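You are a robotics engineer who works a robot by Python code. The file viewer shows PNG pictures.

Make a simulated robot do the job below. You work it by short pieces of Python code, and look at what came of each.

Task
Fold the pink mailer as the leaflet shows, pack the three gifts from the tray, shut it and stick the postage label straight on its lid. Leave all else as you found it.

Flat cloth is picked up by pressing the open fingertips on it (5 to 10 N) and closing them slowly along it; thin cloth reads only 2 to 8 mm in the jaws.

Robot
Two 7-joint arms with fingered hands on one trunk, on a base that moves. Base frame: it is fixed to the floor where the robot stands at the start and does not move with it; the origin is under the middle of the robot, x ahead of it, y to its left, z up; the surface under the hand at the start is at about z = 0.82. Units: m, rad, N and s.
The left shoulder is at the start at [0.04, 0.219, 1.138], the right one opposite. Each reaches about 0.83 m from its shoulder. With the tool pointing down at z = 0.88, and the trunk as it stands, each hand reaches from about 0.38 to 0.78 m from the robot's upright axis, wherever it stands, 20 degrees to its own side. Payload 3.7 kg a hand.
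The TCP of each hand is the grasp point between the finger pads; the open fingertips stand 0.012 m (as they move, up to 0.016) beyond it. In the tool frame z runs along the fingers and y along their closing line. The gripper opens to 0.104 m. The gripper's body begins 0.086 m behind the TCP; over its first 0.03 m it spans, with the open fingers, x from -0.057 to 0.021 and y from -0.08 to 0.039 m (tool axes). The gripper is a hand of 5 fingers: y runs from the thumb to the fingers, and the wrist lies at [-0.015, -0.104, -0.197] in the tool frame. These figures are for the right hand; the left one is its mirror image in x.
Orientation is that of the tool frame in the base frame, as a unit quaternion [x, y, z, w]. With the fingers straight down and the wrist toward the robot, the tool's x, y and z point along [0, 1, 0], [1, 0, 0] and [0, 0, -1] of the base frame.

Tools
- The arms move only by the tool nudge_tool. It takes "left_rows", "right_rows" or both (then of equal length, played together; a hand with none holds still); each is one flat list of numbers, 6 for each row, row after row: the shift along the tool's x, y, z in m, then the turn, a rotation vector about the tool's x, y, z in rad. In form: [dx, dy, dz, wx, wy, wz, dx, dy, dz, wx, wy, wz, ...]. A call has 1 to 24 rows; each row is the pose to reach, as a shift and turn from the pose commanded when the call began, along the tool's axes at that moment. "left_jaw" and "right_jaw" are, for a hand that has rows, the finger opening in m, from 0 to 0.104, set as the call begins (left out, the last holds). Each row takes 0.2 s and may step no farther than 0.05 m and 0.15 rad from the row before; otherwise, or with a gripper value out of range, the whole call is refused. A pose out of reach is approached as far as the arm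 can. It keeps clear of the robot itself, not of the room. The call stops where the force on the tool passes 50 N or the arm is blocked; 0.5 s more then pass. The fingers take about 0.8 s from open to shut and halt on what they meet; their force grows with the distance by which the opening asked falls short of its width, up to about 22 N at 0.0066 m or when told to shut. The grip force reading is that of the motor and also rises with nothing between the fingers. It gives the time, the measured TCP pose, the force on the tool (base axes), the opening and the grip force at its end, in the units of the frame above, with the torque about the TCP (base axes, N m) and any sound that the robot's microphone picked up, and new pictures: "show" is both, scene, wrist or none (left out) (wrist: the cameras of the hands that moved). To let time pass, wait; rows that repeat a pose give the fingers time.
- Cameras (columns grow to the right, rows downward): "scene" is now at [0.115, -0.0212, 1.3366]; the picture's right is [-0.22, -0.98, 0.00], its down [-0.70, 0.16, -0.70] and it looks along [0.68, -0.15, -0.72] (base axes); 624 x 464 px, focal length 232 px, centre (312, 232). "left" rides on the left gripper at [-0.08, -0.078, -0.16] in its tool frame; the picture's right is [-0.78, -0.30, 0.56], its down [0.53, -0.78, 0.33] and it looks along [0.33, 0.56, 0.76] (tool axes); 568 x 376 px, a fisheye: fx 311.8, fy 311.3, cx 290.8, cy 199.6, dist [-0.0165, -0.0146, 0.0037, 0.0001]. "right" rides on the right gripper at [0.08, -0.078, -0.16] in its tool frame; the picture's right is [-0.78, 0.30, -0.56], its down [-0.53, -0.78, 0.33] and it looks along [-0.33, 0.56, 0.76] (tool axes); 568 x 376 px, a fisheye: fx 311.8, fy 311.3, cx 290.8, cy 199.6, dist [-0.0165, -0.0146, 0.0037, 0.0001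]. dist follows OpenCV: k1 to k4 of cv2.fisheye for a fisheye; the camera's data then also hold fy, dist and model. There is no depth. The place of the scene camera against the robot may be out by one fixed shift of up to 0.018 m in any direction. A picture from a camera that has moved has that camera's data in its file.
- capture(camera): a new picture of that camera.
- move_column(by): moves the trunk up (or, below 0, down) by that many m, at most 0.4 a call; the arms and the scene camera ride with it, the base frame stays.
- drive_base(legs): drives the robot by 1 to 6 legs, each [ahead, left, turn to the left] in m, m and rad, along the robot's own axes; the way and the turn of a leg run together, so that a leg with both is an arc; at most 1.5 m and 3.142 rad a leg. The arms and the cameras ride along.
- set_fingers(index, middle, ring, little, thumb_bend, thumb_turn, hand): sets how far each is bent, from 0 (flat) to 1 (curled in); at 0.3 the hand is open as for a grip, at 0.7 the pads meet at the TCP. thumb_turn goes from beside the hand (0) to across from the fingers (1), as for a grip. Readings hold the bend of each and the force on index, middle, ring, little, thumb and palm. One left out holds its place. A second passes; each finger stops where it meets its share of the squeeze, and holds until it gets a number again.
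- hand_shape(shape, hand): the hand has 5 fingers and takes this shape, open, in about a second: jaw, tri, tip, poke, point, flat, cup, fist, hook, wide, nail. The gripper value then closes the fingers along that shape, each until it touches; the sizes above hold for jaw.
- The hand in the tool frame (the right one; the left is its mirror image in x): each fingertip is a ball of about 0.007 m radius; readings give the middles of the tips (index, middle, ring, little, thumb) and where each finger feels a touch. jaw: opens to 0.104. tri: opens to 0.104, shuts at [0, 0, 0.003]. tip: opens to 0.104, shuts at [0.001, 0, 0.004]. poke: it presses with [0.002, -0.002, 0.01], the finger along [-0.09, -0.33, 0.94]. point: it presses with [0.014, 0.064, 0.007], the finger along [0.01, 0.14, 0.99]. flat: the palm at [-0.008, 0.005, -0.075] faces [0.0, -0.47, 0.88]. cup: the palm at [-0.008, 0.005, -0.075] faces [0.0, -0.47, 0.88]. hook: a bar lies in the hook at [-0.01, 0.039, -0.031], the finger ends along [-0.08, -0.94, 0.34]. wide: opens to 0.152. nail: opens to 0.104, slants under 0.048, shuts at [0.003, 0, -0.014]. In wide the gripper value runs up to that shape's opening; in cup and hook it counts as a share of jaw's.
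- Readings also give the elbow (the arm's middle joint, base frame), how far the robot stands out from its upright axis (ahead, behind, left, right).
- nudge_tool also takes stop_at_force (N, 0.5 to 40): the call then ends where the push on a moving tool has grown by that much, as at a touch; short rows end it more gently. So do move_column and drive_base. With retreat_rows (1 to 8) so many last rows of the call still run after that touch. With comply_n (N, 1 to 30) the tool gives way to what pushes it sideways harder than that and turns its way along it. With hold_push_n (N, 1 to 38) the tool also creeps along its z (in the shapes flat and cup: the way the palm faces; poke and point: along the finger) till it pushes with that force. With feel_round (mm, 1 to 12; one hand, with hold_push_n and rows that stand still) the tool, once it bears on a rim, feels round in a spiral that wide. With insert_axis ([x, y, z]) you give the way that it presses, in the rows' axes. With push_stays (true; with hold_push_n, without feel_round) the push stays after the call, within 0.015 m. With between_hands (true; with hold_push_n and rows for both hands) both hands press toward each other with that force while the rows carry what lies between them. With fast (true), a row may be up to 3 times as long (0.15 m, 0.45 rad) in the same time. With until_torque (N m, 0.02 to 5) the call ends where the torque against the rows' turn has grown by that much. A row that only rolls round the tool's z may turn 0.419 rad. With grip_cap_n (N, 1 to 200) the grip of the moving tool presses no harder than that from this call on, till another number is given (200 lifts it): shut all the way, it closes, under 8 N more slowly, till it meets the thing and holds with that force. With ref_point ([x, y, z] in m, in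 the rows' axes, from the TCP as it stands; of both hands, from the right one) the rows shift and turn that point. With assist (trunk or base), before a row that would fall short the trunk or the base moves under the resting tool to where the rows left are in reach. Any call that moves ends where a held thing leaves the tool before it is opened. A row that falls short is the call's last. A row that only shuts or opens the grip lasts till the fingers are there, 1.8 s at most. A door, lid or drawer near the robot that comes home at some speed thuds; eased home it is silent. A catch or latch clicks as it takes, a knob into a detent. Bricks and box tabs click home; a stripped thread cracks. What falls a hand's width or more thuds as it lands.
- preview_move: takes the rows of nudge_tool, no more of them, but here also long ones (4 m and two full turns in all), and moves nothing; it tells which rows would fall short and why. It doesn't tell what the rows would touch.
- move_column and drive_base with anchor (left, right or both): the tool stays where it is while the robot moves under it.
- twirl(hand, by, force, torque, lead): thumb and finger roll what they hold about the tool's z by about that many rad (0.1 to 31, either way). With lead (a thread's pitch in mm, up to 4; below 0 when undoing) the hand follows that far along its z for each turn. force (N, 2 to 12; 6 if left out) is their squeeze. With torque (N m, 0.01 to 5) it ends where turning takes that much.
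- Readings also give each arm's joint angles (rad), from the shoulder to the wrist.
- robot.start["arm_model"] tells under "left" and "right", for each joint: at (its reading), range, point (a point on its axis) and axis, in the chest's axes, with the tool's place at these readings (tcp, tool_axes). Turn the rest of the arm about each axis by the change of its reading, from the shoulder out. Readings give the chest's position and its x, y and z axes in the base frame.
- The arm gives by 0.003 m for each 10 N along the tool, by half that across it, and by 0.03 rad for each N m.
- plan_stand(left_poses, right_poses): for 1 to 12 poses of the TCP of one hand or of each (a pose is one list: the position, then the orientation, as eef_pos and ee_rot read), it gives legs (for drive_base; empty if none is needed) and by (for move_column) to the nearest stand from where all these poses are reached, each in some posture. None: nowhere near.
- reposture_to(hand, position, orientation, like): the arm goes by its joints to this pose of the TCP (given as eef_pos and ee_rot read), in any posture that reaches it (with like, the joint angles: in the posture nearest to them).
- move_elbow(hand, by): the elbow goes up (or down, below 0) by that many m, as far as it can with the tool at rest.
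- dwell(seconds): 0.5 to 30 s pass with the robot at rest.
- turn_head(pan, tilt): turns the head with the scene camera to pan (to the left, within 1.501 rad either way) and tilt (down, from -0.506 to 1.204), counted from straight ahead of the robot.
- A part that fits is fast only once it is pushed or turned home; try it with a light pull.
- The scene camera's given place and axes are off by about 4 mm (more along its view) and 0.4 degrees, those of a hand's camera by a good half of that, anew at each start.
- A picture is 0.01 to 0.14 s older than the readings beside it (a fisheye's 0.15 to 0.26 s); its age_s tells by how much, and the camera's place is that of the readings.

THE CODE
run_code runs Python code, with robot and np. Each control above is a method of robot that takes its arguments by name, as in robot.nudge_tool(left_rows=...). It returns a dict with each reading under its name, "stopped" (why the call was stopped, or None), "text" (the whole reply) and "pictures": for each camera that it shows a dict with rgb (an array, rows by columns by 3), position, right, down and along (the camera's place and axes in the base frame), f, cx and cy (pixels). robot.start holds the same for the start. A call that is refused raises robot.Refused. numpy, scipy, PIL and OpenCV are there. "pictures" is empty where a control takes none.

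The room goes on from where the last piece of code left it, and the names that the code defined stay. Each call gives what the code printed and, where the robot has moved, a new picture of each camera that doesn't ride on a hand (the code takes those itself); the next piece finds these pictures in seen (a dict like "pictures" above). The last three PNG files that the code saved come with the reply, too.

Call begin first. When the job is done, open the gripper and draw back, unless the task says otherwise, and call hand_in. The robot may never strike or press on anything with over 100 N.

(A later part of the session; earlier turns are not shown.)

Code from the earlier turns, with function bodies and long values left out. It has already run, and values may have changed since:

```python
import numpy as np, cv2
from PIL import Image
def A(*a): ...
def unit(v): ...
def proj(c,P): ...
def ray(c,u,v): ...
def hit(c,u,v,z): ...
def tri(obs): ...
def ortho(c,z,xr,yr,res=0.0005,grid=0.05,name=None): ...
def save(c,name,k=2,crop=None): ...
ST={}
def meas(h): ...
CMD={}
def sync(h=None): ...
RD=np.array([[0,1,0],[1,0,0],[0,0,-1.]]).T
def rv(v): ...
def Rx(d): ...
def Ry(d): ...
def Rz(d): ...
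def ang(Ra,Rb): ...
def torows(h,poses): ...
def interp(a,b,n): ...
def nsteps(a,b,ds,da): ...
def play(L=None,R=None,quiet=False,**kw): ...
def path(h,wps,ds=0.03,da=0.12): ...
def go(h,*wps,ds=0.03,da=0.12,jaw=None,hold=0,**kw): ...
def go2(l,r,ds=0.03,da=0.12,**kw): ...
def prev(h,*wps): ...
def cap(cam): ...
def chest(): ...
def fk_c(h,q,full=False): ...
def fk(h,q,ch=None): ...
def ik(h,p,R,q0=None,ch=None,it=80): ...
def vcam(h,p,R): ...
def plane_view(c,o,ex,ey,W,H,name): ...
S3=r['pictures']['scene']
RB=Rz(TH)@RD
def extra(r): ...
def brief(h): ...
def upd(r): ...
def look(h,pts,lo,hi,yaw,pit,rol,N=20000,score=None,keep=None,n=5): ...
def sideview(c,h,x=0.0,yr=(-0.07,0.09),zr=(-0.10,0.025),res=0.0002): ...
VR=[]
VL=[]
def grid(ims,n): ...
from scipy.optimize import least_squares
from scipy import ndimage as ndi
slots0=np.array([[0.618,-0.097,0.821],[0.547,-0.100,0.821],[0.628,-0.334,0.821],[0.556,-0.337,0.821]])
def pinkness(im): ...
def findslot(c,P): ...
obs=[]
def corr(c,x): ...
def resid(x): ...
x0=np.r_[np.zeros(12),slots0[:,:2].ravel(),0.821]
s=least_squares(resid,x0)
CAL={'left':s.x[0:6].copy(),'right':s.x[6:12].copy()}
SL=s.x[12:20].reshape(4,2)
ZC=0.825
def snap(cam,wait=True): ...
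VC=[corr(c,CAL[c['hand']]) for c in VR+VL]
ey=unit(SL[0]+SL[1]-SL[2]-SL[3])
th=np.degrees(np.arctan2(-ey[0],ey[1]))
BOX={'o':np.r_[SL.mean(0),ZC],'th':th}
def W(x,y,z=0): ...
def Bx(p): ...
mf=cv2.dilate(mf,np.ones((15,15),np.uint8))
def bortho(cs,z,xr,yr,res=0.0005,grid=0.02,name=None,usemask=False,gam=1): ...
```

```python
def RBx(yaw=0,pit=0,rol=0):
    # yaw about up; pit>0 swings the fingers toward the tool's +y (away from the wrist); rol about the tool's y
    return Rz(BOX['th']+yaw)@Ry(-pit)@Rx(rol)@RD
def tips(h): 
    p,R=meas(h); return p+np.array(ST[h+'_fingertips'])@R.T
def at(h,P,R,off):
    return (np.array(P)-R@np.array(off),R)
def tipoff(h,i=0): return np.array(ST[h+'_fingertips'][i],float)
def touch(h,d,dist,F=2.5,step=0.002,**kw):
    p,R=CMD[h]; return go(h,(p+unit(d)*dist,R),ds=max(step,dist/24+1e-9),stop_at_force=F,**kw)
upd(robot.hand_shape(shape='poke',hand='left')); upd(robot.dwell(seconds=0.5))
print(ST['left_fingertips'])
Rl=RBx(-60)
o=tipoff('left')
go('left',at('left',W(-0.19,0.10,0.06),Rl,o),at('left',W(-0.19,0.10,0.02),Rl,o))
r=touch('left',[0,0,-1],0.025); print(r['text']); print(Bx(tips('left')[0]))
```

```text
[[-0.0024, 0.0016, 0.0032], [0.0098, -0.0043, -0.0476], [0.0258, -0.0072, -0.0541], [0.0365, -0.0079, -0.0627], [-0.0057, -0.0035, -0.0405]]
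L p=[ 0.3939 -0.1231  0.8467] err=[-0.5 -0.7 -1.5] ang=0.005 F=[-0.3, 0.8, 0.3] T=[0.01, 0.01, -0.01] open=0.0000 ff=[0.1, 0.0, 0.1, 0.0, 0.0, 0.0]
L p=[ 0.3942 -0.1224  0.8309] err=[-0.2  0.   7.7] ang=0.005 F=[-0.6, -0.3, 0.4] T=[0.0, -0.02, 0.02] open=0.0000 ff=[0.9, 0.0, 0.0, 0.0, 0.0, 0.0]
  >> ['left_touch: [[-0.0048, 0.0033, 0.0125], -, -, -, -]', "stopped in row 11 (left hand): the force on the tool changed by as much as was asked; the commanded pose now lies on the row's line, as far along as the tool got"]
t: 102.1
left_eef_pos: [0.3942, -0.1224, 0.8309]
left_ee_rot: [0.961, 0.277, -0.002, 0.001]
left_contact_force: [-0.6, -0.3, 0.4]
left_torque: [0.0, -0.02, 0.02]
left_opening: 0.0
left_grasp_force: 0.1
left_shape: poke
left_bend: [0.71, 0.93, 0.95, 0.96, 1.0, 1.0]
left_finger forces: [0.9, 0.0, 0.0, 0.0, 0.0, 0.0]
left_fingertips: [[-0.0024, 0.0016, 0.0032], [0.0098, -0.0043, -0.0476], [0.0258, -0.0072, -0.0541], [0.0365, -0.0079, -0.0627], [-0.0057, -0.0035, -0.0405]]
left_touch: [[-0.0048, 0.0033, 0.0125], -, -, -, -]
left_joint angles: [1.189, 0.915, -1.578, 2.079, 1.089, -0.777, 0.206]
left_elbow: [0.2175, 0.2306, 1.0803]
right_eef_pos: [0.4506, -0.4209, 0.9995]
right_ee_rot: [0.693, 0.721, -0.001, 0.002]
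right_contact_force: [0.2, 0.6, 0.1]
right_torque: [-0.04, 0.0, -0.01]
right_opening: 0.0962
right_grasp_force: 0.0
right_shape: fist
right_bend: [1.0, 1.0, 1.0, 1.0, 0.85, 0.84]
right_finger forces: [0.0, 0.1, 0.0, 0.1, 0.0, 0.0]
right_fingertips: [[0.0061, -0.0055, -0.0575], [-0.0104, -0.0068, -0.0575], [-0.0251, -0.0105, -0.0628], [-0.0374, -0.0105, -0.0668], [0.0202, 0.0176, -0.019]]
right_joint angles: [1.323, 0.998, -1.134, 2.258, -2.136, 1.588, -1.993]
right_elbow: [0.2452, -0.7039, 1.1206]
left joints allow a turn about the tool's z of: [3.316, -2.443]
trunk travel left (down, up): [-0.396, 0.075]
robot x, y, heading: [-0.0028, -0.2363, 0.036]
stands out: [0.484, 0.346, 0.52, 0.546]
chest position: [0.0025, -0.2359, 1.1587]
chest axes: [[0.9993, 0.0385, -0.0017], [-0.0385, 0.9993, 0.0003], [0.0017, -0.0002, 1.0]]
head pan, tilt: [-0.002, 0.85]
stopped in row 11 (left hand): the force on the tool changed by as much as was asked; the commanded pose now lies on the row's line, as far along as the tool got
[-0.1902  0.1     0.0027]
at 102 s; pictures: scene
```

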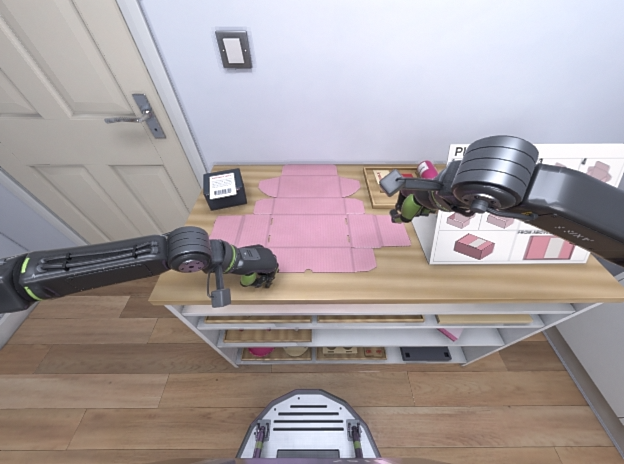

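```python
go('left',CMD['left'][0]+A(0,0,0.03),quiet=True)
go('left',at('left',W(0.0,0.07,0.03),Rl,o),at('left',W(0.0,0.07,0.015),Rl,o))
r=touch('left',[0,0,-1],0.02); print(Bx(tips('left')[0]),ST['left_fingertips'][0])
r=go('left',CMD['left'],hold=6,hold_push_n=4,push_stays=True); print(Bx(tips('left')[0]),ST['left_fingertips'][0])
upd(robot.hand_shape(shape='nail',hand='right'))
go('right',(W(-0.15,-0.10,0.12),RBx(0)),jaw=0.04)
r=upd(robot.set_fingers(index=1.0,hand='right')); print(r['right_fingertips'],r['right_bend'])
c=snap('right'); save(c,'r.png',2)
```

```text
L p=[ 0.5849 -0.1459  0.8434] err=[-0.5 -1.1  0.2] ang=0.004 F=[1.0, 0.0, -0.1] T=[0.02, 0.0, -0.01] open=0.0000 ff=[0.1, 0.0, 0.0, 0.1, 0.0, 0.0]
L p=[ 0.5875 -0.1447  0.833 ] err=[2.1 0.1 9.8] ang=0.004 F=[-0.5, 0.2, 0.8] T=[0.03, 0.0, -0.01] open=0.0000 ff=[0.8, 0.0, 0.0, 0.1, 0.0, 0.0]
  >> ['left_touch: [[-0.005, 0.0037, 0.0112], -, -, -, -]', "stopped in row 8 (left hand): the force on the tool changed by as much as was asked; the commanded pose now lies on the row's line, as far along as the tool got"]
[0.0016 0.0715 0.0054] [-0.0021, 0.0001, 0.0026]
L p=[ 0.5856 -0.1454  0.8344] err=[-1.9 -0.7  1.4] ang=0.004 F=[-1.4, 0.9, 3.6] T=[-0.02, -0.02, -0.02] open=0.0000 ff=[4.0, 0.1, 0.1, 0.0, 0.0, 0.0] meanF=[-0.09, -0.56, 3.82]
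  >> ['left_still pressing with: 4', 'left_touch: [[-0.0049, 0.0035, 0.0107], -, -, -, -]']
[-0.0004  0.0706  0.0061] [-0.0023, 0.0003, 0.0033]
R p=[ 0.4388 -0.3227  0.9443] err=[-2.4  0.6 -0.7] ang=0.006 F=[-0.5, -0.1, -0.8] T=[0.0, 0.01, -0.01] open=0.0396 ff=[0.0, 0.0, 0.0, 0.1, 0.0, 0.1]
  >> ['left_still pressing with: 4', 'left_touch: [[-0.005, 0.0019, 0.0094], -, -, -, -]']
[[0.0031, -0.0105, -0.0458], [-0.0091, -0.0043, -0.0473], [-0.0246, -0.0076, -0.0557], [-0.0372, -0.0077, -0.0611], [0.0012, -0.0279, -0.0153]] [0.93, 0.93, 0.95, 0.96, 0.43, 1.0]
at 115 s; pictures: scene, r.png
```

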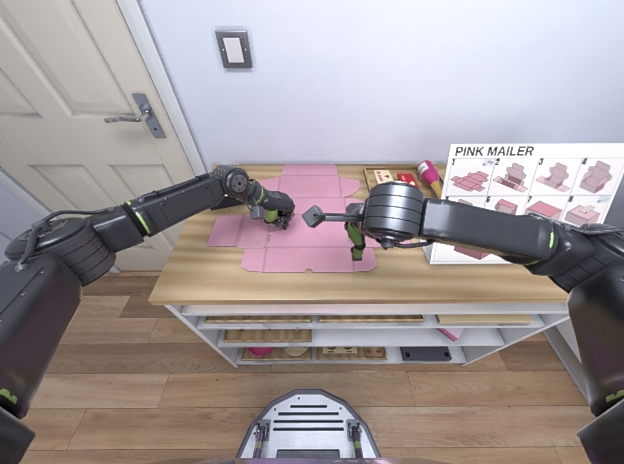

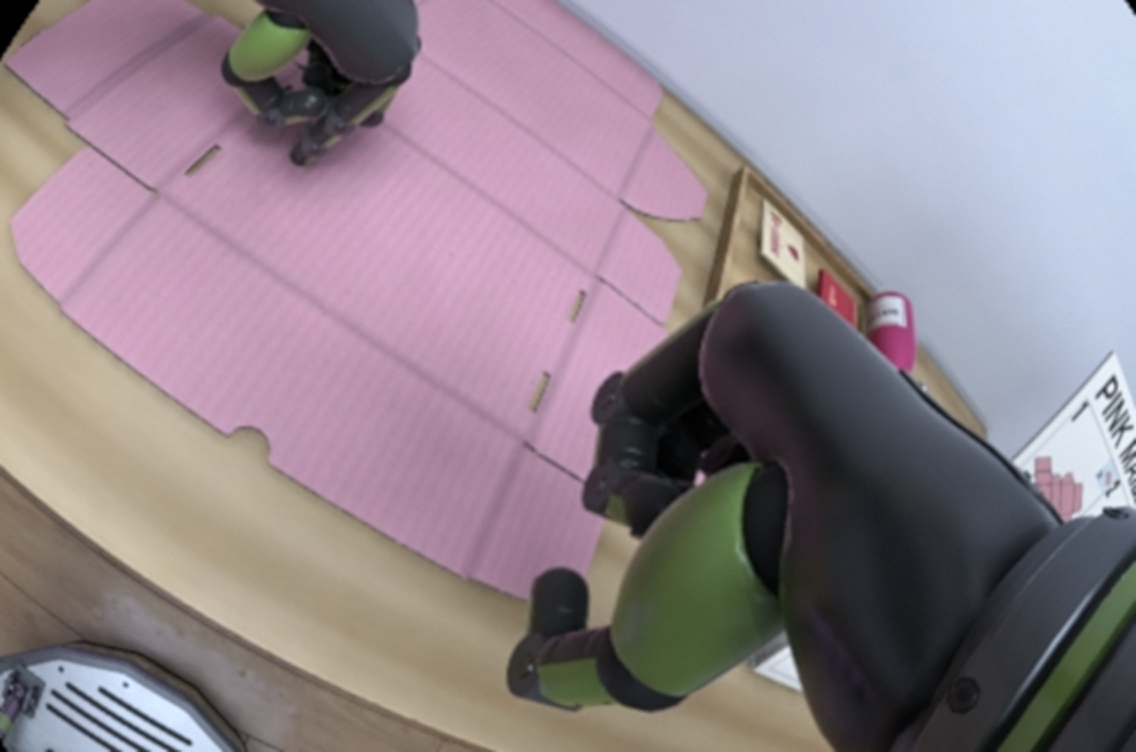

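```python
def extra(r):
    out=[]
    for l in r['text'].split('\n'):
        k=l.split(':')[0]
        if (k in robot.start and k!='stopped') or 'joints allow' in l or 'mean force' in k: continue
        if l.strip(): out.append(l[:150].replace('the force on the tool changed by as much as was asked; the commanded pose now lies on the row','FORCE'))
    return out
ot=A(0.001,-0.028,-0.0153); Rr=RBx(0)
go('right',at('right',W(-0.166,-0.06,0.03),Rr,ot),at('right',W(-0.166,-0.06,0.016),Rr,ot))
r=touch('right',[0,0,-1],0.02,F=2); print(Bx(tips('right')[4]))
c=snap('right'); save(c,'r.png',4,crop=(150,180,400,376))
```

```text
R p=[ 0.4515 -0.2836  0.8245] err=[-0.1  0.3 -1.2] ang=0.004 F=[1.2, 0.6, -0.1] T=[-0.01, -0.02, 0.02] open=0.0341 ff=[0.0, 0.1, 0.1, 0.1, 0.0, 0.0]
  >> ['left_still pressing with: 4', 'left_touch: [[-0.004, 0.006, 0.0121], -, -, -, -]']
R p=[ 0.4498 -0.2839  0.8125] err=[-1.8 -0.   6.8] ang=0.004 F=[0.0, -0.1, -0.1] T=[0.01, 0.02, 0.01] open=0.0340 ff=[0.0, 0.0, 0.0, 0.1, 0.8, 0.0]
  >> ['left_still pressing with: 4', 'left_touch: [[-0.0053, 0.0035, 0.0108], -, -, -, -]', 'right_touch: [-, -, -, -, [0.0014, -0.028, -0.0067]]', "stopped in row 9 (right hand): FORCE's line, as far along as t"]
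[-0.1677 -0.0597  0.0028]
at 119 s; pictures: scene, r.png
```

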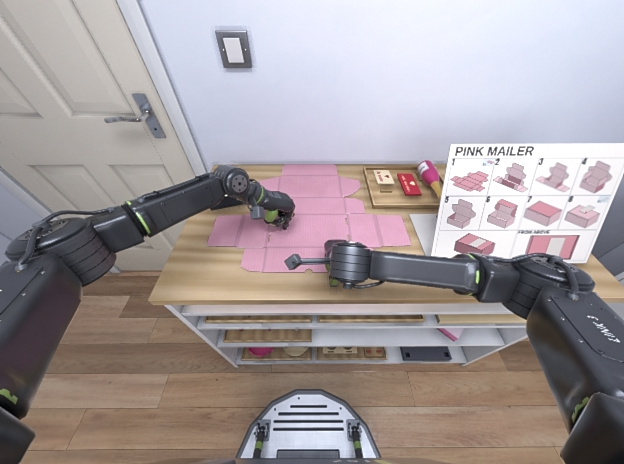

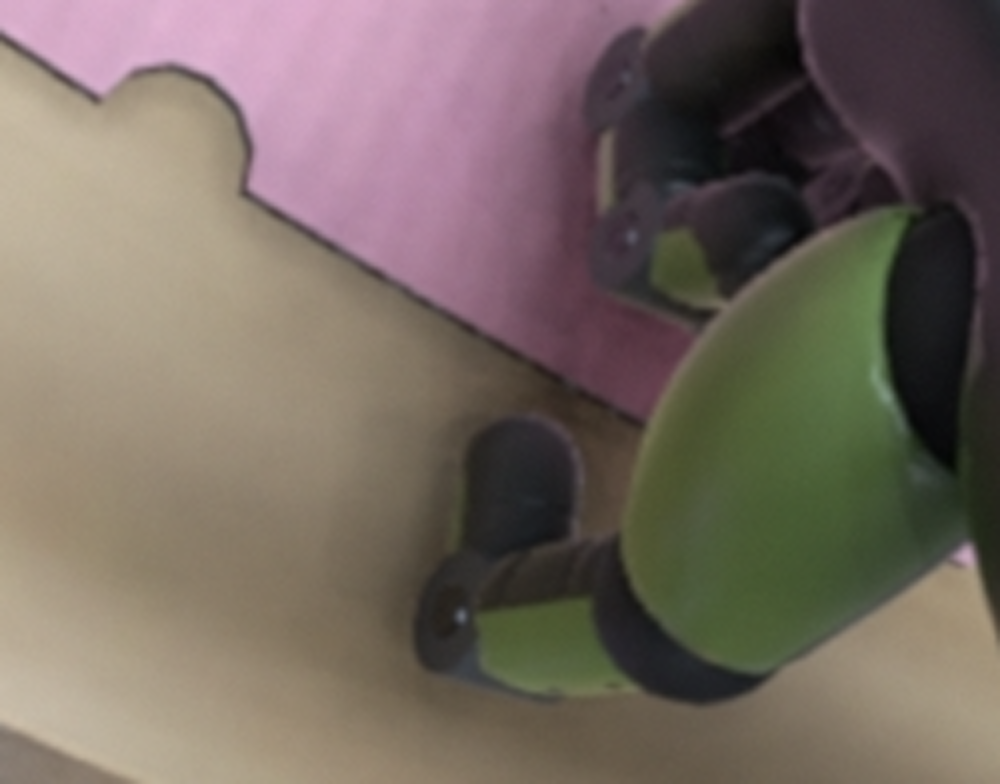

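```python
ex=Rz(BOX['th'])@A(1,0,0); ey=Rz(BOX['th'])@A(0,1,0); ez=A(0,0,1)
ims=[]
for d in (0.009,0.003,0.003,0.002,0.002,0.002):
    r=go('right',CMD['right'][0]+ex*d,ds=0.002,hold=3,hold_push_n=2); print('  thumb',Bx(tips('right')[4]),ST['right_fingertips'][4],'L',ST.get('left_mean force'))
    ims.append(cap('right')['rgb'][220:376,170:380])
    if ST['right_mean force'][0]<-3: break
save(grid(ims,3),'r.png',3)
```

```text
R p=[ 0.4593 -0.2839  0.8137] err=[ 0.5 -0.4  1.2] ang=0.000 F=[-0.1, 1.4, 2.2] T=[-0.01, 0.04, 0.01] open=0.0339 ff=[0.1, 0.0, 0.0, 0.0, 2.6, 0.1] meanF=[-0.72, -0.13, 2.2]
  >> ['left_still pressing with: 4', 'left_touch: [[-0.0051, 0.0039, 0.0115], -, -, -, -]', 'right_touch: [-, -, -, -, [0.0008, -0.0279, -0.0069]]']
  thumb [-0.1582 -0.0601  0.004 ] [0.0012, -0.0279, -0.0153] L [0.3, -0.48, 3.64]
R p=[ 0.4639 -0.2841  0.8133] err=[ 1.6 -0.3 -0.4] ang=0.000 F=[-2.1, 0.1, 2.6] T=[0.01, 0.07, 0.0] open=0.0340 ff=[0.0, 0.0, 0.1, 0.1, 3.8, 0.1] meanF=[-1.68, -0.36, 2.15]
  >> ['left_still pressing with: 4', 'left_touch: [[-0.0061, 0.0003, 0.0093], -, -, -, -]', 'right_touch: [-, -, -, -, [-0.0002, -0.025, -0.0077]]']
  thumb [-0.1536 -0.0605  0.0036] [0.0012, -0.0279, -0.0153] L [0.84, -0.5, 3.37]
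R p=[ 0.4659 -0.2841  0.8131] err=[-1.  -0.1 -0.2] ang=0.000 F=[0.0, 0.4, 2.1] T=[-0.01, 0.04, -0.02] open=0.0336 ff=[0.1, 0.0, 0.1, 0.0, 2.1, 0.0] meanF=[-0.58, -0.16, 1.72]
  >> ['left_still pressing with: 4', 'left_touch: [[-0.0066, -0.0053, 0.0083], -, -, -, -]', 'right_touch: [-, -, -, -, [0.0004, -0.0254, -0.008]]']
  thumb [-0.1516 -0.0605  0.0034] [0.0012, -0.0279, -0.0153] L [0.12, 0.01, 2.32]
R p=[ 0.4674 -0.2842  0.8126] err=[-0.5 -0.2 -0.5] ang=0.000 F=[-2.1, -0.2, 1.7] T=[-0.01, -0.01, 0.01] open=0.0343 ff=[0.2, 0.0, 0.0, 0.1, 3.3, 0.0] meanF=[-2.76, -0.48, 1.92]
  >> ['left_still pressing with: 4', 'left_touch: [[-0.0058, -0.0041, 0.0077], -, -, -, -]', 'right_touch: [-, -, -, -, [0.0004, -0.0241, -0.0092]]']
  thumb [-0.1501 -0.0607  0.0029] [0.0012, -0.0279, -0.0153] L [0.41, 0.09, 4.2]
R p=[ 0.4686 -0.2838  0.8131] err=[-0.8  0.3  0.5] ang=0.000 F=[-3.3, -0.3, 2.7] T=[-0.04, 0.0, 0.01] open=0.0342 ff=[0.1, 0.1, 0.0, 0.1, 4.0, 0.1] meanF=[-2.78, -0.79, 1.94]
  >> ['left_still pressing with: 4', 'left_touch: [[-0.0061, -0.0048, 0.0081], -, -, -, -]', 'right_touch: [-, -, -, -, [-0.0003, -0.0241, -0.0092]]']
  thumb [-0.1489 -0.0603  0.0034] [0.0012, -0.0279, -0.0153] L [1.37, 0.41, 3.84]
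R p=[ 0.4714 -0.2844  0.8133] err=[ 0.8 -0.7  0.2] ang=0.000 F=[-2.5, -0.7, 1.7] T=[0.0, 0.02, 0.0] open=0.0343 ff=[0.0, 0.0, 0.0, 0.1, 4.1, 0.0] meanF=[-2.66, -1.13, 2.1]
  >> ['left_still pressing with: 4', 'left_touch: [[-0.0053, -0.0064, 0.0076], -, -, -, -]', 'right_touch: [-, -, -, -, [0.0004, -0.0223, -0.0088]]']
  thumb [-0.1461 -0.0611  0.0036] [0.0012, -0.0279, -0.0153] L [1.3, -0.74, 3.85]
at 128 s; pictures: scene, r.png
```

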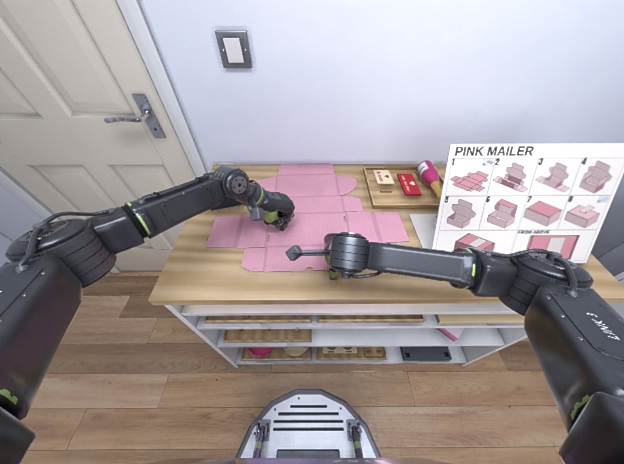

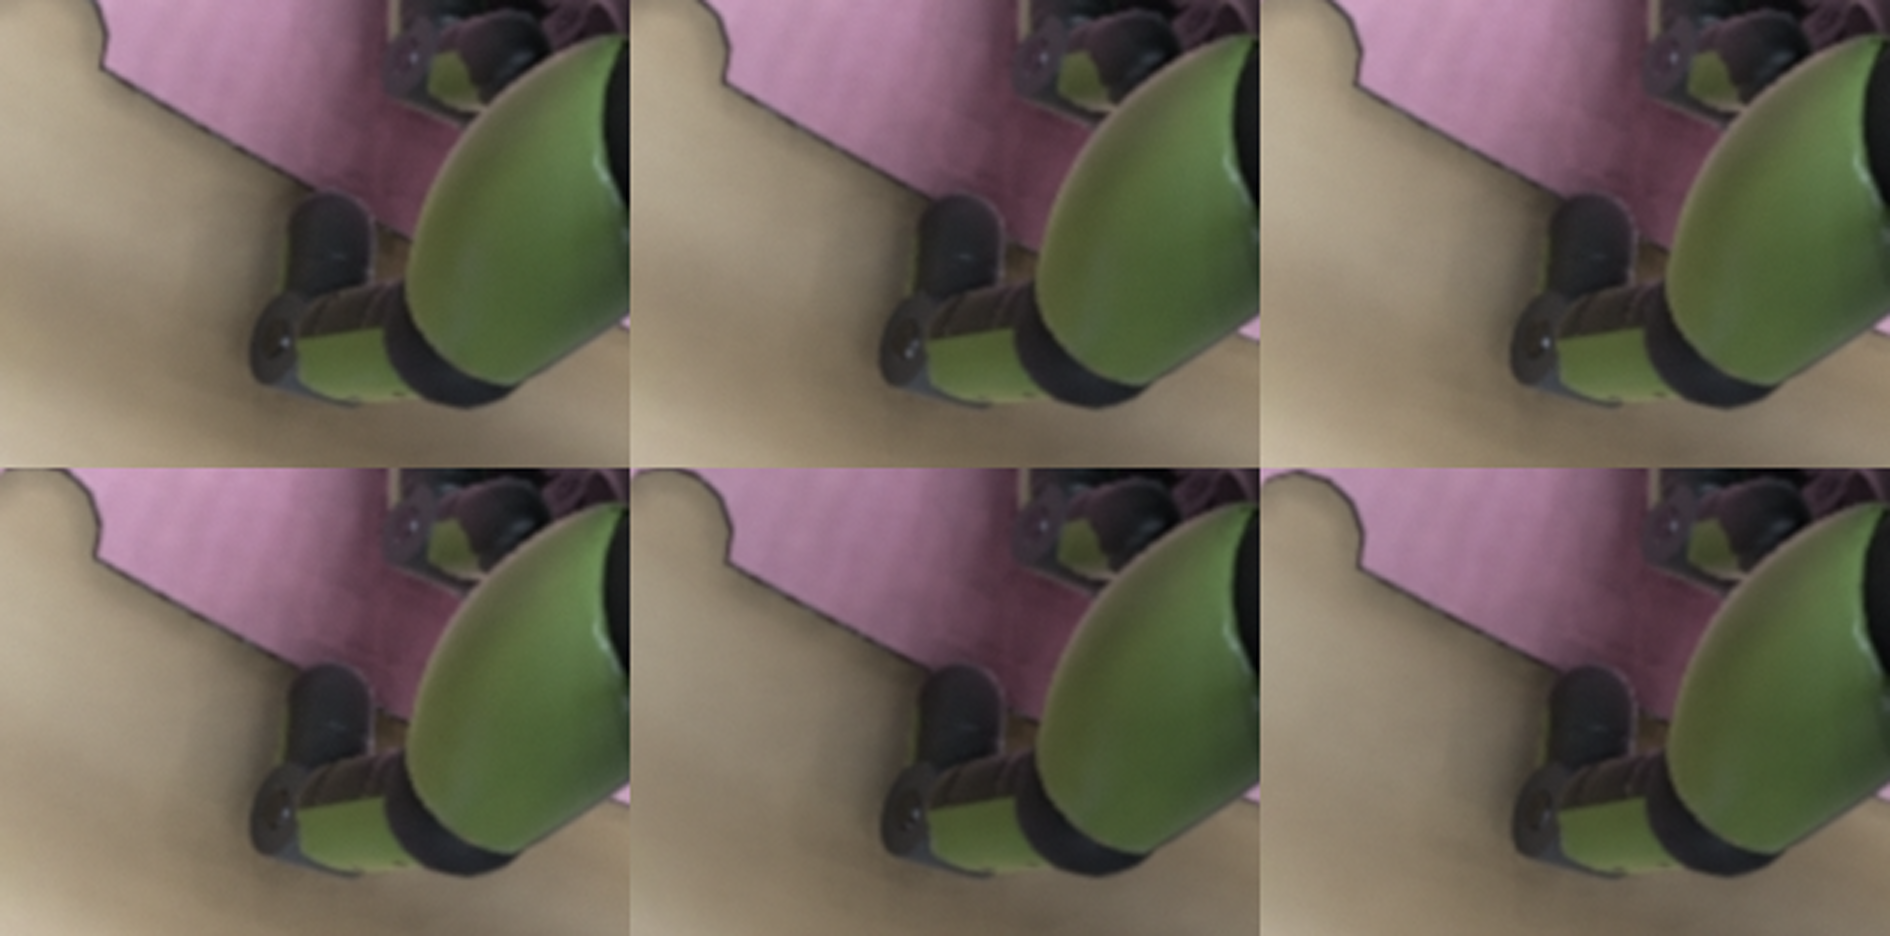

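```python
ims=[]
p0=CMD['right'][0].copy()
for z in (0.003,0.007,0.012):
    r=go('right',p0+ez*z+ex*(0.082-np.sqrt(0.082**2-z**2)+0.0005),ds=0.002,hold=3); print('  thumb',Bx(tips('right')[4]),'L',ST.get('left_mean force'))
    ims.append(cap('right')['rgb'])
save(grid([i[220:376,170:380] for i in ims],3),'r.png',3); save(ims[-1],'a.png',2)
```

```text
R p=[ 0.4718 -0.2837  0.813 ] err=[-0.2  0.7 -3.3] ang=0.000 F=[-2.9, 0.4, -0.1] T=[0.02, -0.04, 0.01] open=0.0351 ff=[0.0, 0.1, 0.0, 0.0, 3.0, 0.1] meanF=[-2.88, -0.64, -0.61]
  >> ['left_still pressing with: 4', 'left_touch: [[-0.007, -0.0064, 0.0079], -, -, -, -]', 'right_touch: [-, -, -, -, [-0.0022, -0.0232, -0.0071]]']
  thumb [-0.1472 -0.0613  0.0022] L [1.49, -0.66, 4.07]
R p=[ 0.4726 -0.2836  0.8201] err=[ 0.4  0.8 -0.2] ang=0.003 F=[-2.7, 0.0, -1.6] T=[-0.01, -0.04, -0.01] open=0.0351 ff=[0.0, 0.1, 0.0, 0.0, 2.5, 0.0] meanF=[-2.56, -0.41, -0.76]
  >> ['left_still pressing with: 4', 'left_touch: [[-0.0064, -0.0065, 0.0079], -, -, -, -]', 'right_touch: [-, -, -, -, [-0.0025, -0.0228, -0.0064]]']
  thumb [-0.1464 -0.0612  0.0093] L [1.56, -1.01, 3.92]
R p=[ 0.4731 -0.2841  0.8247] err=[ 0.3  0.2 -0.6] ang=0.003 F=[0.0, 0.3, -0.8] T=[-0.03, 0.03, -0.02] open=0.0337 ff=[0.0, 0.1, 0.0, 0.0, 0.0, 0.0] meanF=[0.01, -0.19, -0.05]
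  >> ['left_still pressing with: 4', 'left_touch: [[-0.0067, -0.0058, 0.0083], -, -, -, -]']
  thumb [-0.1447 -0.0613  0.0144] L [1.01, -1.14, 4.12]
at 133 s; pictures: scene, r.png, a.png
```

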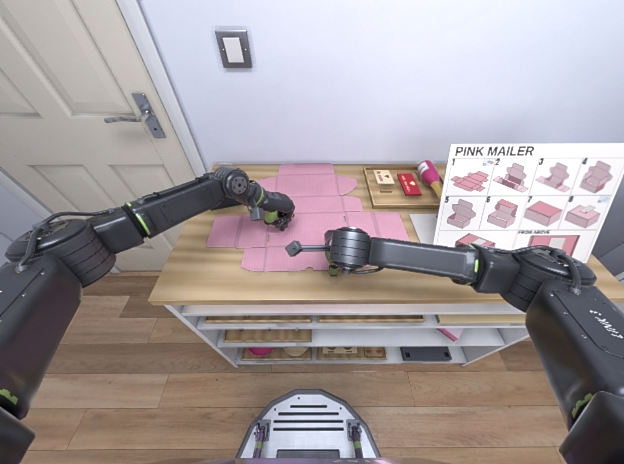

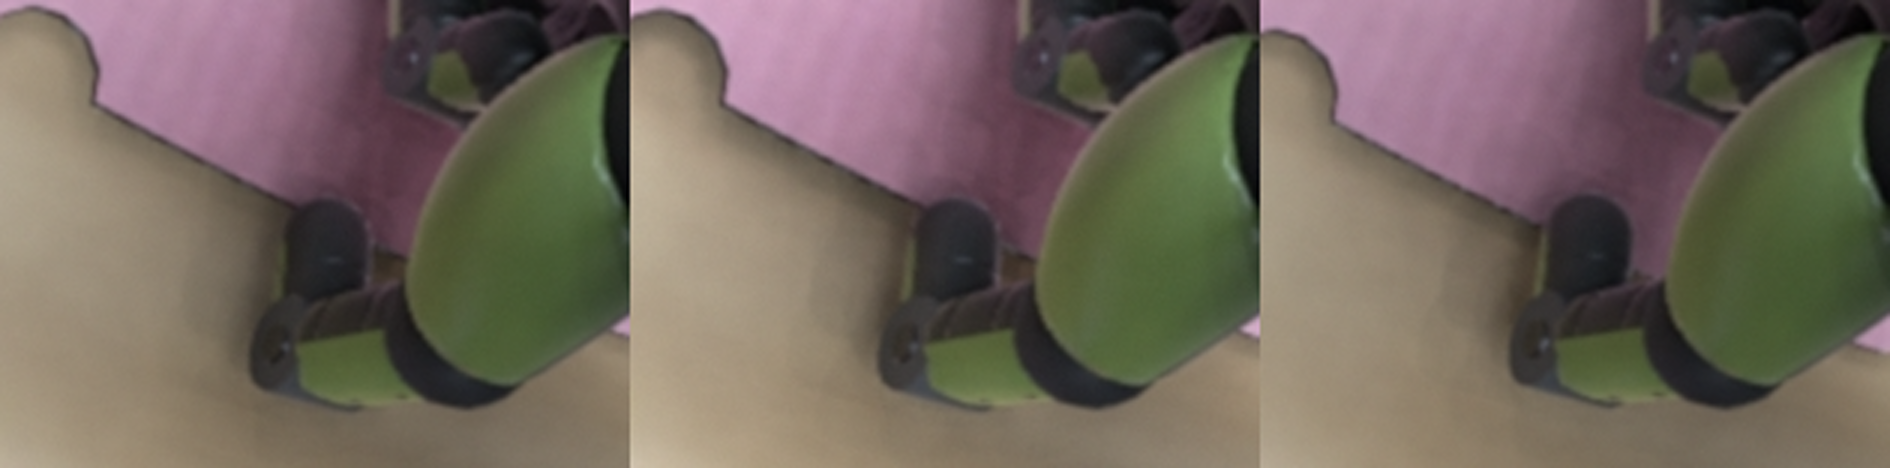

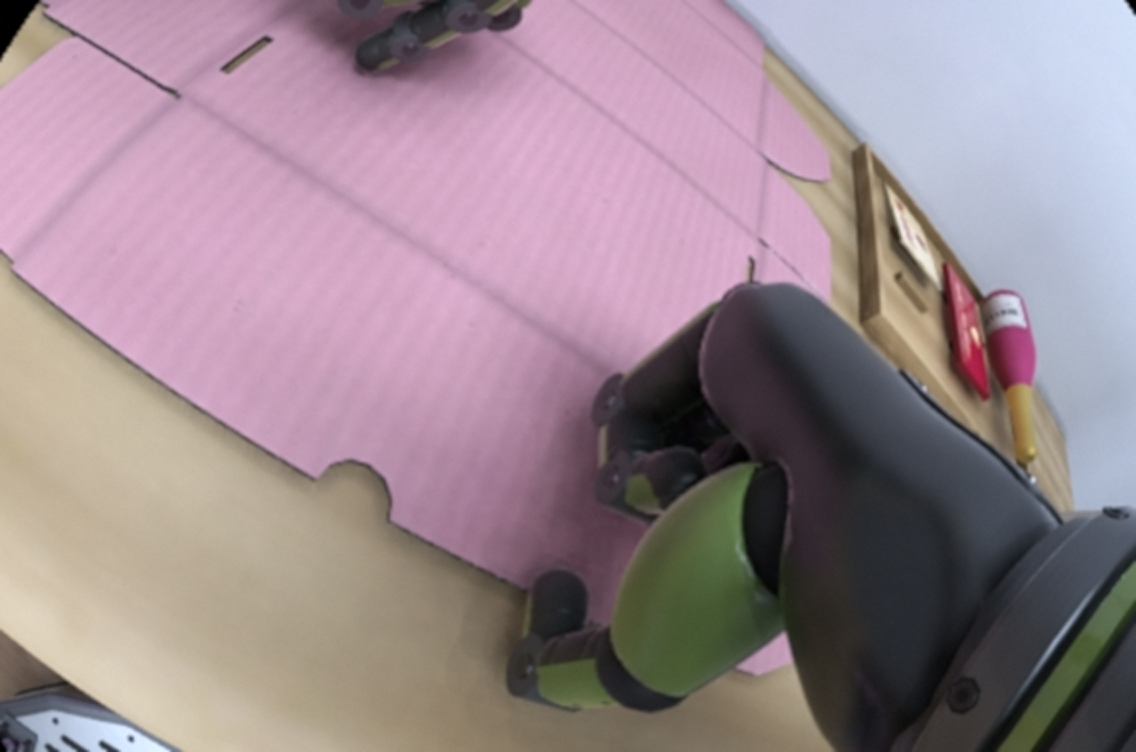

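```python
model = r'''
mm=1e-3
def mir(P): return [(x,-y) for x,y in P]
def mirx(P): return [(-x,y) for x,y in P]
earP=[(70,119.5),(70,178),(74,182),(132,182),(145,158),(147.5,119.5)]
dustP=[(152,111),(154,125),(161,140),(176,160),(192,174),(208,186),(247,186),(273,111)]
outP=[(-68,123),(-68,207),(68,207),(68,123)]
strP=[(-63.5,207),(-63.5,214),(63.5,214),(63.5,207)]
innP=[(-63.5,214),(-61,294),(-47,294),(-45,297),(-25,297),(-23,294),(23,294),(25,297),(45,297),(47,294),(61,294),(63.5,214)]
# name: (parent, polygon, hinge point, hinge axis)
PAN={'base':(None,[(-67,-123),(-67,123),(67,123),(67,-123)],None,None),
 'F':('base',[(-67,-119.5),(-149,-119.5),(-149,-11),(-141,-7),(-138.5,0),(-141,7),(-149,11),(-149,119.5),(-67,119.5)],(-67,0),(0,1,0)),
 'B':('base',[(67,-119.5),(149,-119.5),(149,119.5),(67,119.5)],(67,0),(0,-1,0)),
 'FL':('F',mirx(earP),(0,119.5),(1,0,0)),'FR':('F',mir(mirx(earP)),(0,-119.5),(-1,0,0)),
 'BL':('B',earP,(0,119.5),(1,0,0)),'BR':('B',mir(earP),(0,-119.5),(-1,0,0)),
 'lid':('B',[(149,-111),(279,-111),(279,111),(149,111)],(149,0),(0,-1,0)),
 'DL':('lid',dustP,(0,111),(1,0,0)),'DR':('lid',mir(dustP),(0,-111),(-1,0,0)),
 'T':('lid',[(279,-107),(340,-107),(350,-103),(355,-95),(355,95),(350,103),(340,107),(279,107)],(279,0),(0,-1,0)),
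 'L':('base',outP,(0,123),(1,0,0)),'R':('base',mir(outP),(0,-123),(-1,0,0)),
 'Ls':('L',strP,(0,207),(1,0,0)),'Rs':('R',mir(strP),(0,-207),(-1,0,0)),
 'Li':('Ls',innP,(0,214),(1,0,0)),'Ri':('Rs',mir(innP),(0,-214),(-1,0,0))}
ANG={k:0.0 for k in PAN}
def ptf(n,a=None):
    a=a or ANG
    par,poly,hp,ax=PAN[n]
    if par is None: return np.eye(3),np.zeros(3)
    R,t=ptf(par,a); Ri=rv(np.array(ax)*np.radians(a[n])); h=A(hp[0],hp[1],0)*mm
    return R@Ri, R@(h-Ri@h)+t
def pp(n,x,y,z=0,a=None,box=None):
    b=box or BOX; R,t=ptf(n,a); return b['o']+Rz(b['th'])@(R@A(x,y,z)*mm+t)
def ppoly(n,a=None,box=None):
    b=box or BOX; R,t=ptf(n,a); P=np.c_[np.array(PAN[n][1])*mm,np.zeros(len(PAN[n][1]))]
    return b['o']+(P@R.T+t)@Rz(b['th']).T
def overlay(c,k=2,a=None,names=None,crop=None,name=None,pts=None,gam=1):
    im=cv2.resize(c['rgb'],None,fx=k,fy=k,interpolation=cv2.INTER_CUBIC)
    if gam!=1: im=(255*(im/255.)**gam).astype(np.uint8)
    ov=im.copy()
    for n in (PAN if names is None else names):
        P=ppoly(n,a); P=np.vstack([P,P[:1]])
        Q=np.vstack([np.linspace(P[i],P[i+1],10) for i in range(len(P)-1)])
        ok=(Q-c['position'])@c['along']>0.01
        uv=(proj(c,Q)+0.5)*k-0.5
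        for i in range(len(Q)-1):
            if ok[i] and ok[i+1] and np.abs(uv[i:i+2]).max()<1e4: cv2.line(ov,tuple(np.round(uv[i]*16).astype(int)),tuple(np.round(uv[i+1]*16).astype(int)),(0,90,255),1,cv2.LINE_AA,4)
    im=cv2.addWeighted(im,0.35,ov,0.65,0)
    for P in (pts if pts is not None else []):
        uv=(proj(c,P)+0.5)*k-0.5; cv2.circle(im,tuple(np.round(uv).astype(int)),3,(255,255,0),-1)
    if crop: im=im[int(crop[1]*k):int(crop[3]*k),int(crop[0]*k):int(crop[2]*k)]
    if name: Image.fromarray(im).save(name)
    return im
OUT={'F':[1,6],'FL':[2,3,4],'FR':[2,3,4],'BL':[2,3,4],'BR':[2,3,4],'DL':[1,2,3,4,5,6],'DR':[1,2,3,4,5,6],'T':[0,6],'Li':[0,1,5,9,10],'Ri':[0,1,5,9,10]}
def edgepts(sel,a=None,box=None,step=8):
    P=[];N=[]
    for n,idx in sel.items():
        poly=np.array(PAN[n][1],float); cen=poly.mean(0); R,t=ptf(n,a); b=box or BOX; Q=Rz(b['th'])
        for i in idx:
            p,q=poly[i],poly[(i+1)%len(poly)]; L=np.linalg.norm(q-p); m=max(1,int(L/step))
            nr=A(q[1]-p[1],p[0]-q[0])/L
            if nr@((p+q)/2-cen)<0: nr=-nr
            for s in (np.arange(m)+0.5)/m:
                P.append(b['o']+Q@(R@np.r_[p+(q-p)*s,0]*mm+t)); N.append((Q@R@np.r_[nr,0],Q@R@np.r_[(q-p)/L,0]))
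    return np.array(P),np.array(N)
def pinkness(im):
    im=im.astype(float); return (im[...,2]-im[...,1])/(im.sum(-1)/3+10)
def edgeobs(c,sel,a=None,box=None,rng=6):
    P,N=edgepts(sel,a,box); k=pinkness(c['rgb']).astype(np.float32); g=c['rgb'].astype(np.float32).mean(-1)
    uv=proj(c,P); tg=proj(c,P+N[:,1]*1e-3)-uv; nn=np.c_[tg[:,1],-tg[:,0]]; nn/=np.linalg.norm(nn,axis=1)[:,None]
    nn*=np.sign(((proj(c,P+N[:,0]*1e-3)-uv)*nn).sum(1))[:,None]
    s=np.arange(-rng-2,rng+2.01,0.25); U=(uv[:,None]+nn[:,None]*s[None,:,None]).astype(np.float32)
    K=cv2.remap(k,U[...,0],U[...,1],cv2.INTER_LINEAR); G=cv2.remap(g,U[...,0],U[...,1],cv2.INTER_LINEAR)
    out=[]
    H,Wd=k.shape
    for i in range(len(P)):
        if U[i].min()<1 or U[i,:,0].max()>Wd-2 or U[i,:,1].max()>H-2: continue
        d=K[i,:-16]-K[i,16:]; j=int(np.argmax(d))
        if d[j]<0.18 or G[i,j]<90 or G[i,j+16]<90 or K[i,j]<0.05: continue
        seg=K[i,j:j+17]; mid=(seg[0]+seg[-1])/2; q=np.argmax(seg<mid); fr=(seg[q-1]-mid)/(seg[q-1]-seg[q]+1e-9)
        out.append((i,uv[i]+nn[i]*(s[j+q-1]+0.25*fr),nn[i]))
    return out
def fitbox(cs,sel=OUT,rngs=(14,6,3),angs=(),pose=True):
    from scipy.optimize import least_squares
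    for rg in rngs:
        ob=[edgeobs(c,sel,rng=rg) for c in cs]
        def mk(x):
            a=dict(ANG)
            for n,v in zip(angs,x[3:]): a[n]=ANG[n]+v
            return a,{'o':BOX['o']+A(x[0],x[1],0)*mm,'th':BOX['th']+x[2]}
        def f(x):
            a,b=mk(x); P,_=edgepts(sel,a,b); o=list(x[:3]*(0.01 if pose else 100))+list(x[3:]*0.005)
            for c,O in zip(cs,ob):
                if O: o+=list(((proj(c,P[[q[0] for q in O]])-np.array([q[1] for q in O]))*np.array([q[2] for q in O])).sum(1))
            return np.array(o)
        s=least_squares(f,np.zeros(3+len(angs)),loss='soft_l1',f_scale=0.7); a,b=mk(s.x); ANG.update(a); BOX.update(b)
    print('box',BOX['o'],round(BOX['th'],2),{n:round(ANG[n],1) for n in angs},'n',[len(o) for o in ob],'med res',round(float(np.median(np.abs(s.fun))),2))
'''
open('model.py','w').write(model); exec(model)
BOX0={'o':BOX['o'].copy(),'th':BOX['th']}
fitbox(VC); BOX.update({'o':BOX0['o'].copy(),'th':BOX0['th']})
# head camera: offset in its own frame
def corrs(c,x):
    d=dict(c); M=np.c_[c['right'],c['down'],c['along']]; dR=M@rv(x[3:6])@M.T; d['position']=c['position']+M@x[:3]
    for k in('right','down','along'): d[k]=dR@c[k]
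    return d
xs=np.zeros(6)
for rg in (10,5,3):
    O=edgeobs(corrs(S3,xs),OUT,rng=rg); P,_=edgepts(OUT)
    f=lambda x: np.r_[((proj(corrs(S3,x),P[[q[0] for q in O]])-np.array([q[1] for q in O]))*np.array([q[2] for q in O])).sum(1)/0.5,x[:3]/0.01,x[3:]/0.007]
    ss=least_squares(f,xs,loss='soft_l1'); xs=ss.x
print(xs,len(O),np.median(np.abs(ss.fun))*0.5); CAL['scene']=xs
def snap(cam,wait=True):
    if wait: upd(robot.dwell(seconds=0.5))
    c=cap(cam)
    if cam!='scene':
        c['hand']=cam; c['tool']=meas(cam); return corr(c,CAL[cam])
    return corrs(c,CAL['scene'])
go('right',CMD['right'][0]+A(-0.02,-0.03,0.06),quiet=True)
cs=[snap('scene'),snap('right',False),snap('left',False)]
fitbox(cs[:1],rngs=(14,14,6,3)); fitbox(cs)
overlay(cs[0],4,crop=(180,130,480,310),name='a.png'); save(grid([overlay(c,1.6) for c in cs[1:]],2),'b.png',1)
```

```text
box [ 0.5868 -0.2176  0.825 ] 2.29 {} n [85, 106, 69, 32, 82, 114, 88, 104, 73, 38, 76, 118] med res 0.49
[ 0.0138 -0.0041  0.0074 -0.0036 -0.0001 -0.001 ] 184 0.12958909535512586
R p=[ 0.4535 -0.3122  0.8848] err=[ 0.7  2.1 -0.5] ang=0.003 F=[-0.8, -0.3, 0.1] T=[0.01, -0.01, 0.04] open=0.0338 ff=[0.0, 0.1, 0.0, 0.0, 0.0, 0.0]
  >> ['left_still pressing with: 4', 'left_touch: [[-0.0071, -0.006, 0.0075], -, -, -, -]']
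box [ 0.5932 -0.2148  0.825 ] 4.19 {} n [134] med res 0.16
box [ 0.5934 -0.2146  0.825 ] 4.14 {} n [134, 75, 73] med res 0.39
at 135 s; pictures: scene, a.png, b.png
```

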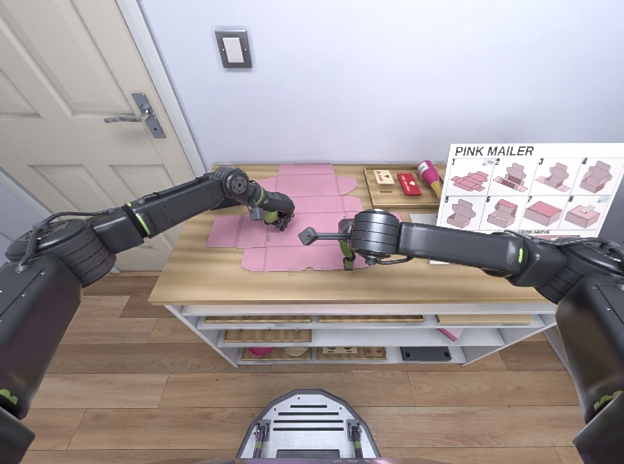

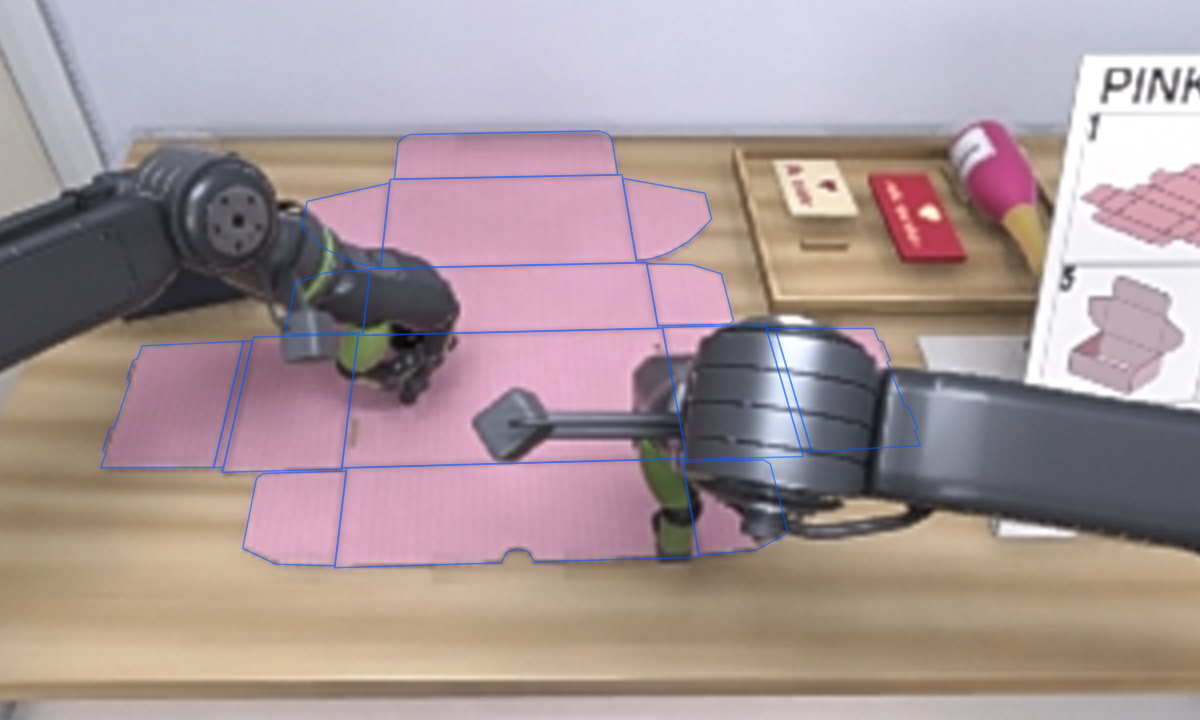

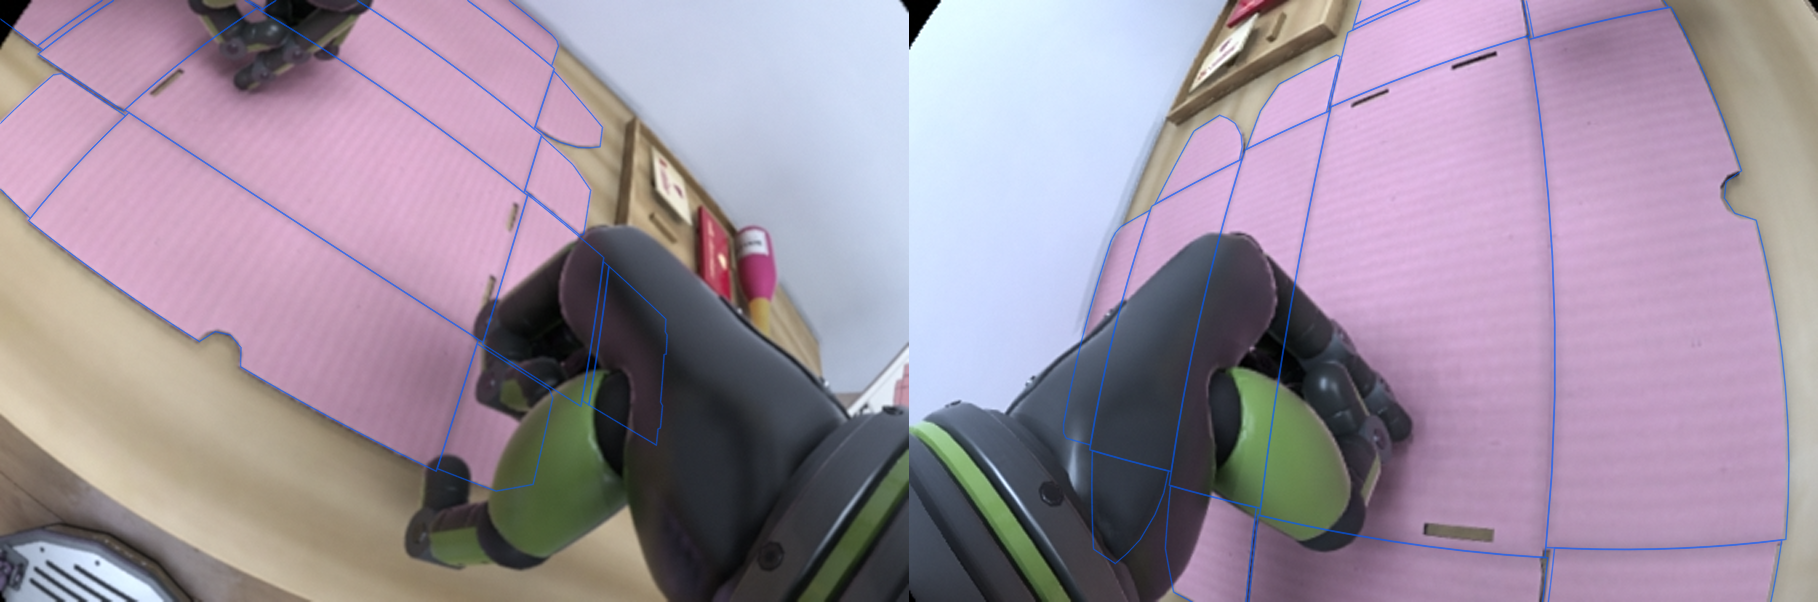

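```python
def axes():
    global ex,ey,ez
    ex=Rz(BOX['th'])@A(1,0,0); ey=Rz(BOX['th'])@A(0,1,0); ez=A(0,0,1)
axes()
sync('left'); go('left',CMD['left'][0]+A(0,0,0.04),quiet=True)
upd(robot.hand_shape(shape='tip',hand='left')); go('left',CMD['left'],jaw=0.104,hold=3,quiet=True); print(ST['left_fingertips'])
Rl=RBx(-80)
prev('left',(W(0.035,0.02,0.05),Rl),(W(0.035,0.02,0.01),Rl))
go('left',(W(0.035,0.02,0.05),Rl),(W(0.035,0.02,0.022),Rl))
r=touch('left',[0,0,-1],0.02); 
r=go('left',CMD['left'],hold=8,hold_push_n=12,push_stays=True); print(Bx(tips('left')[0]),Bx(tips('left')[4]),ST['left_fingertips'])
```

```text
[[0.0002, 0.0578, 0.0014], [0.0098, -0.0043, -0.0476], [0.0258, -0.0072, -0.0541], [0.0348, -0.008, -0.0624], [0.0008, -0.06, 0.0017]]
every row is in reach
left fingertips at the last pose, as now bent (base frame): [[0.64, -0.248, 0.831], [0.633, -0.186, 0.88], [0.648, -0.179, 0.888], [0.659, -0.176, 0.895], [0.611, -0.134, 0.831]]
L p=[ 0.6262 -0.1912  0.845 ] err=[-0.7  1.  -2. ] ang=0.004 F=[0.4, -0.3, -1.1] T=[-0.03, -0.02, -0.01] open=0.0990 ff=[0.1, 0.1, 0.1, 0.1, 0.0, 0.0]
L p=[ 0.626  -0.1923  0.8315] err=[-0.9 -0.1  4.5] ang=0.004 F=[0.3, 0.3, 1.0] T=[0.01, 0.01, 0.05] open=0.0966 ff=[0.7, 0.1, 0.0, 0.0, 0.9, 0.0]
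  >> ['left_touch: [[0.0, 0.0591, 0.0086], -, -, -, [0.0001, -0.06, 0.0079]]', "stopped in row 10 (left hand): FORCE's line, as far along as t"]
L p=[ 0.6273 -0.1936  0.8305] err=[ 1.3 -1.3 -1. ] ang=0.008 F=[0.2, -1.1, 13.0] T=[-0.11, 0.06, 0.02] open=0.0865 ff=[7.3, 0.1, 0.1, 0.0, 5.3, 0.1] meanF=[-0.35, 0.12, 10.59]
  >> ['left_still pressing with: 12', 'left_touch: [[-0.0023, 0.0597, 0.0081], -, -, -, [-0.0033, -0.0634, 0.0078]]']
[ 0.0442 -0.0351  0.0024] [0.0264 0.0758 0.0047] [[-0.0006, 0.0544, 0.0033], [0.0098, -0.0043, -0.0476], [0.0258, -0.0072, -0.0541], [0.0348, -0.008, -0.0624], [0.0012, -0.0579, 0.0006]]
at 144 s; pictures: scene
```

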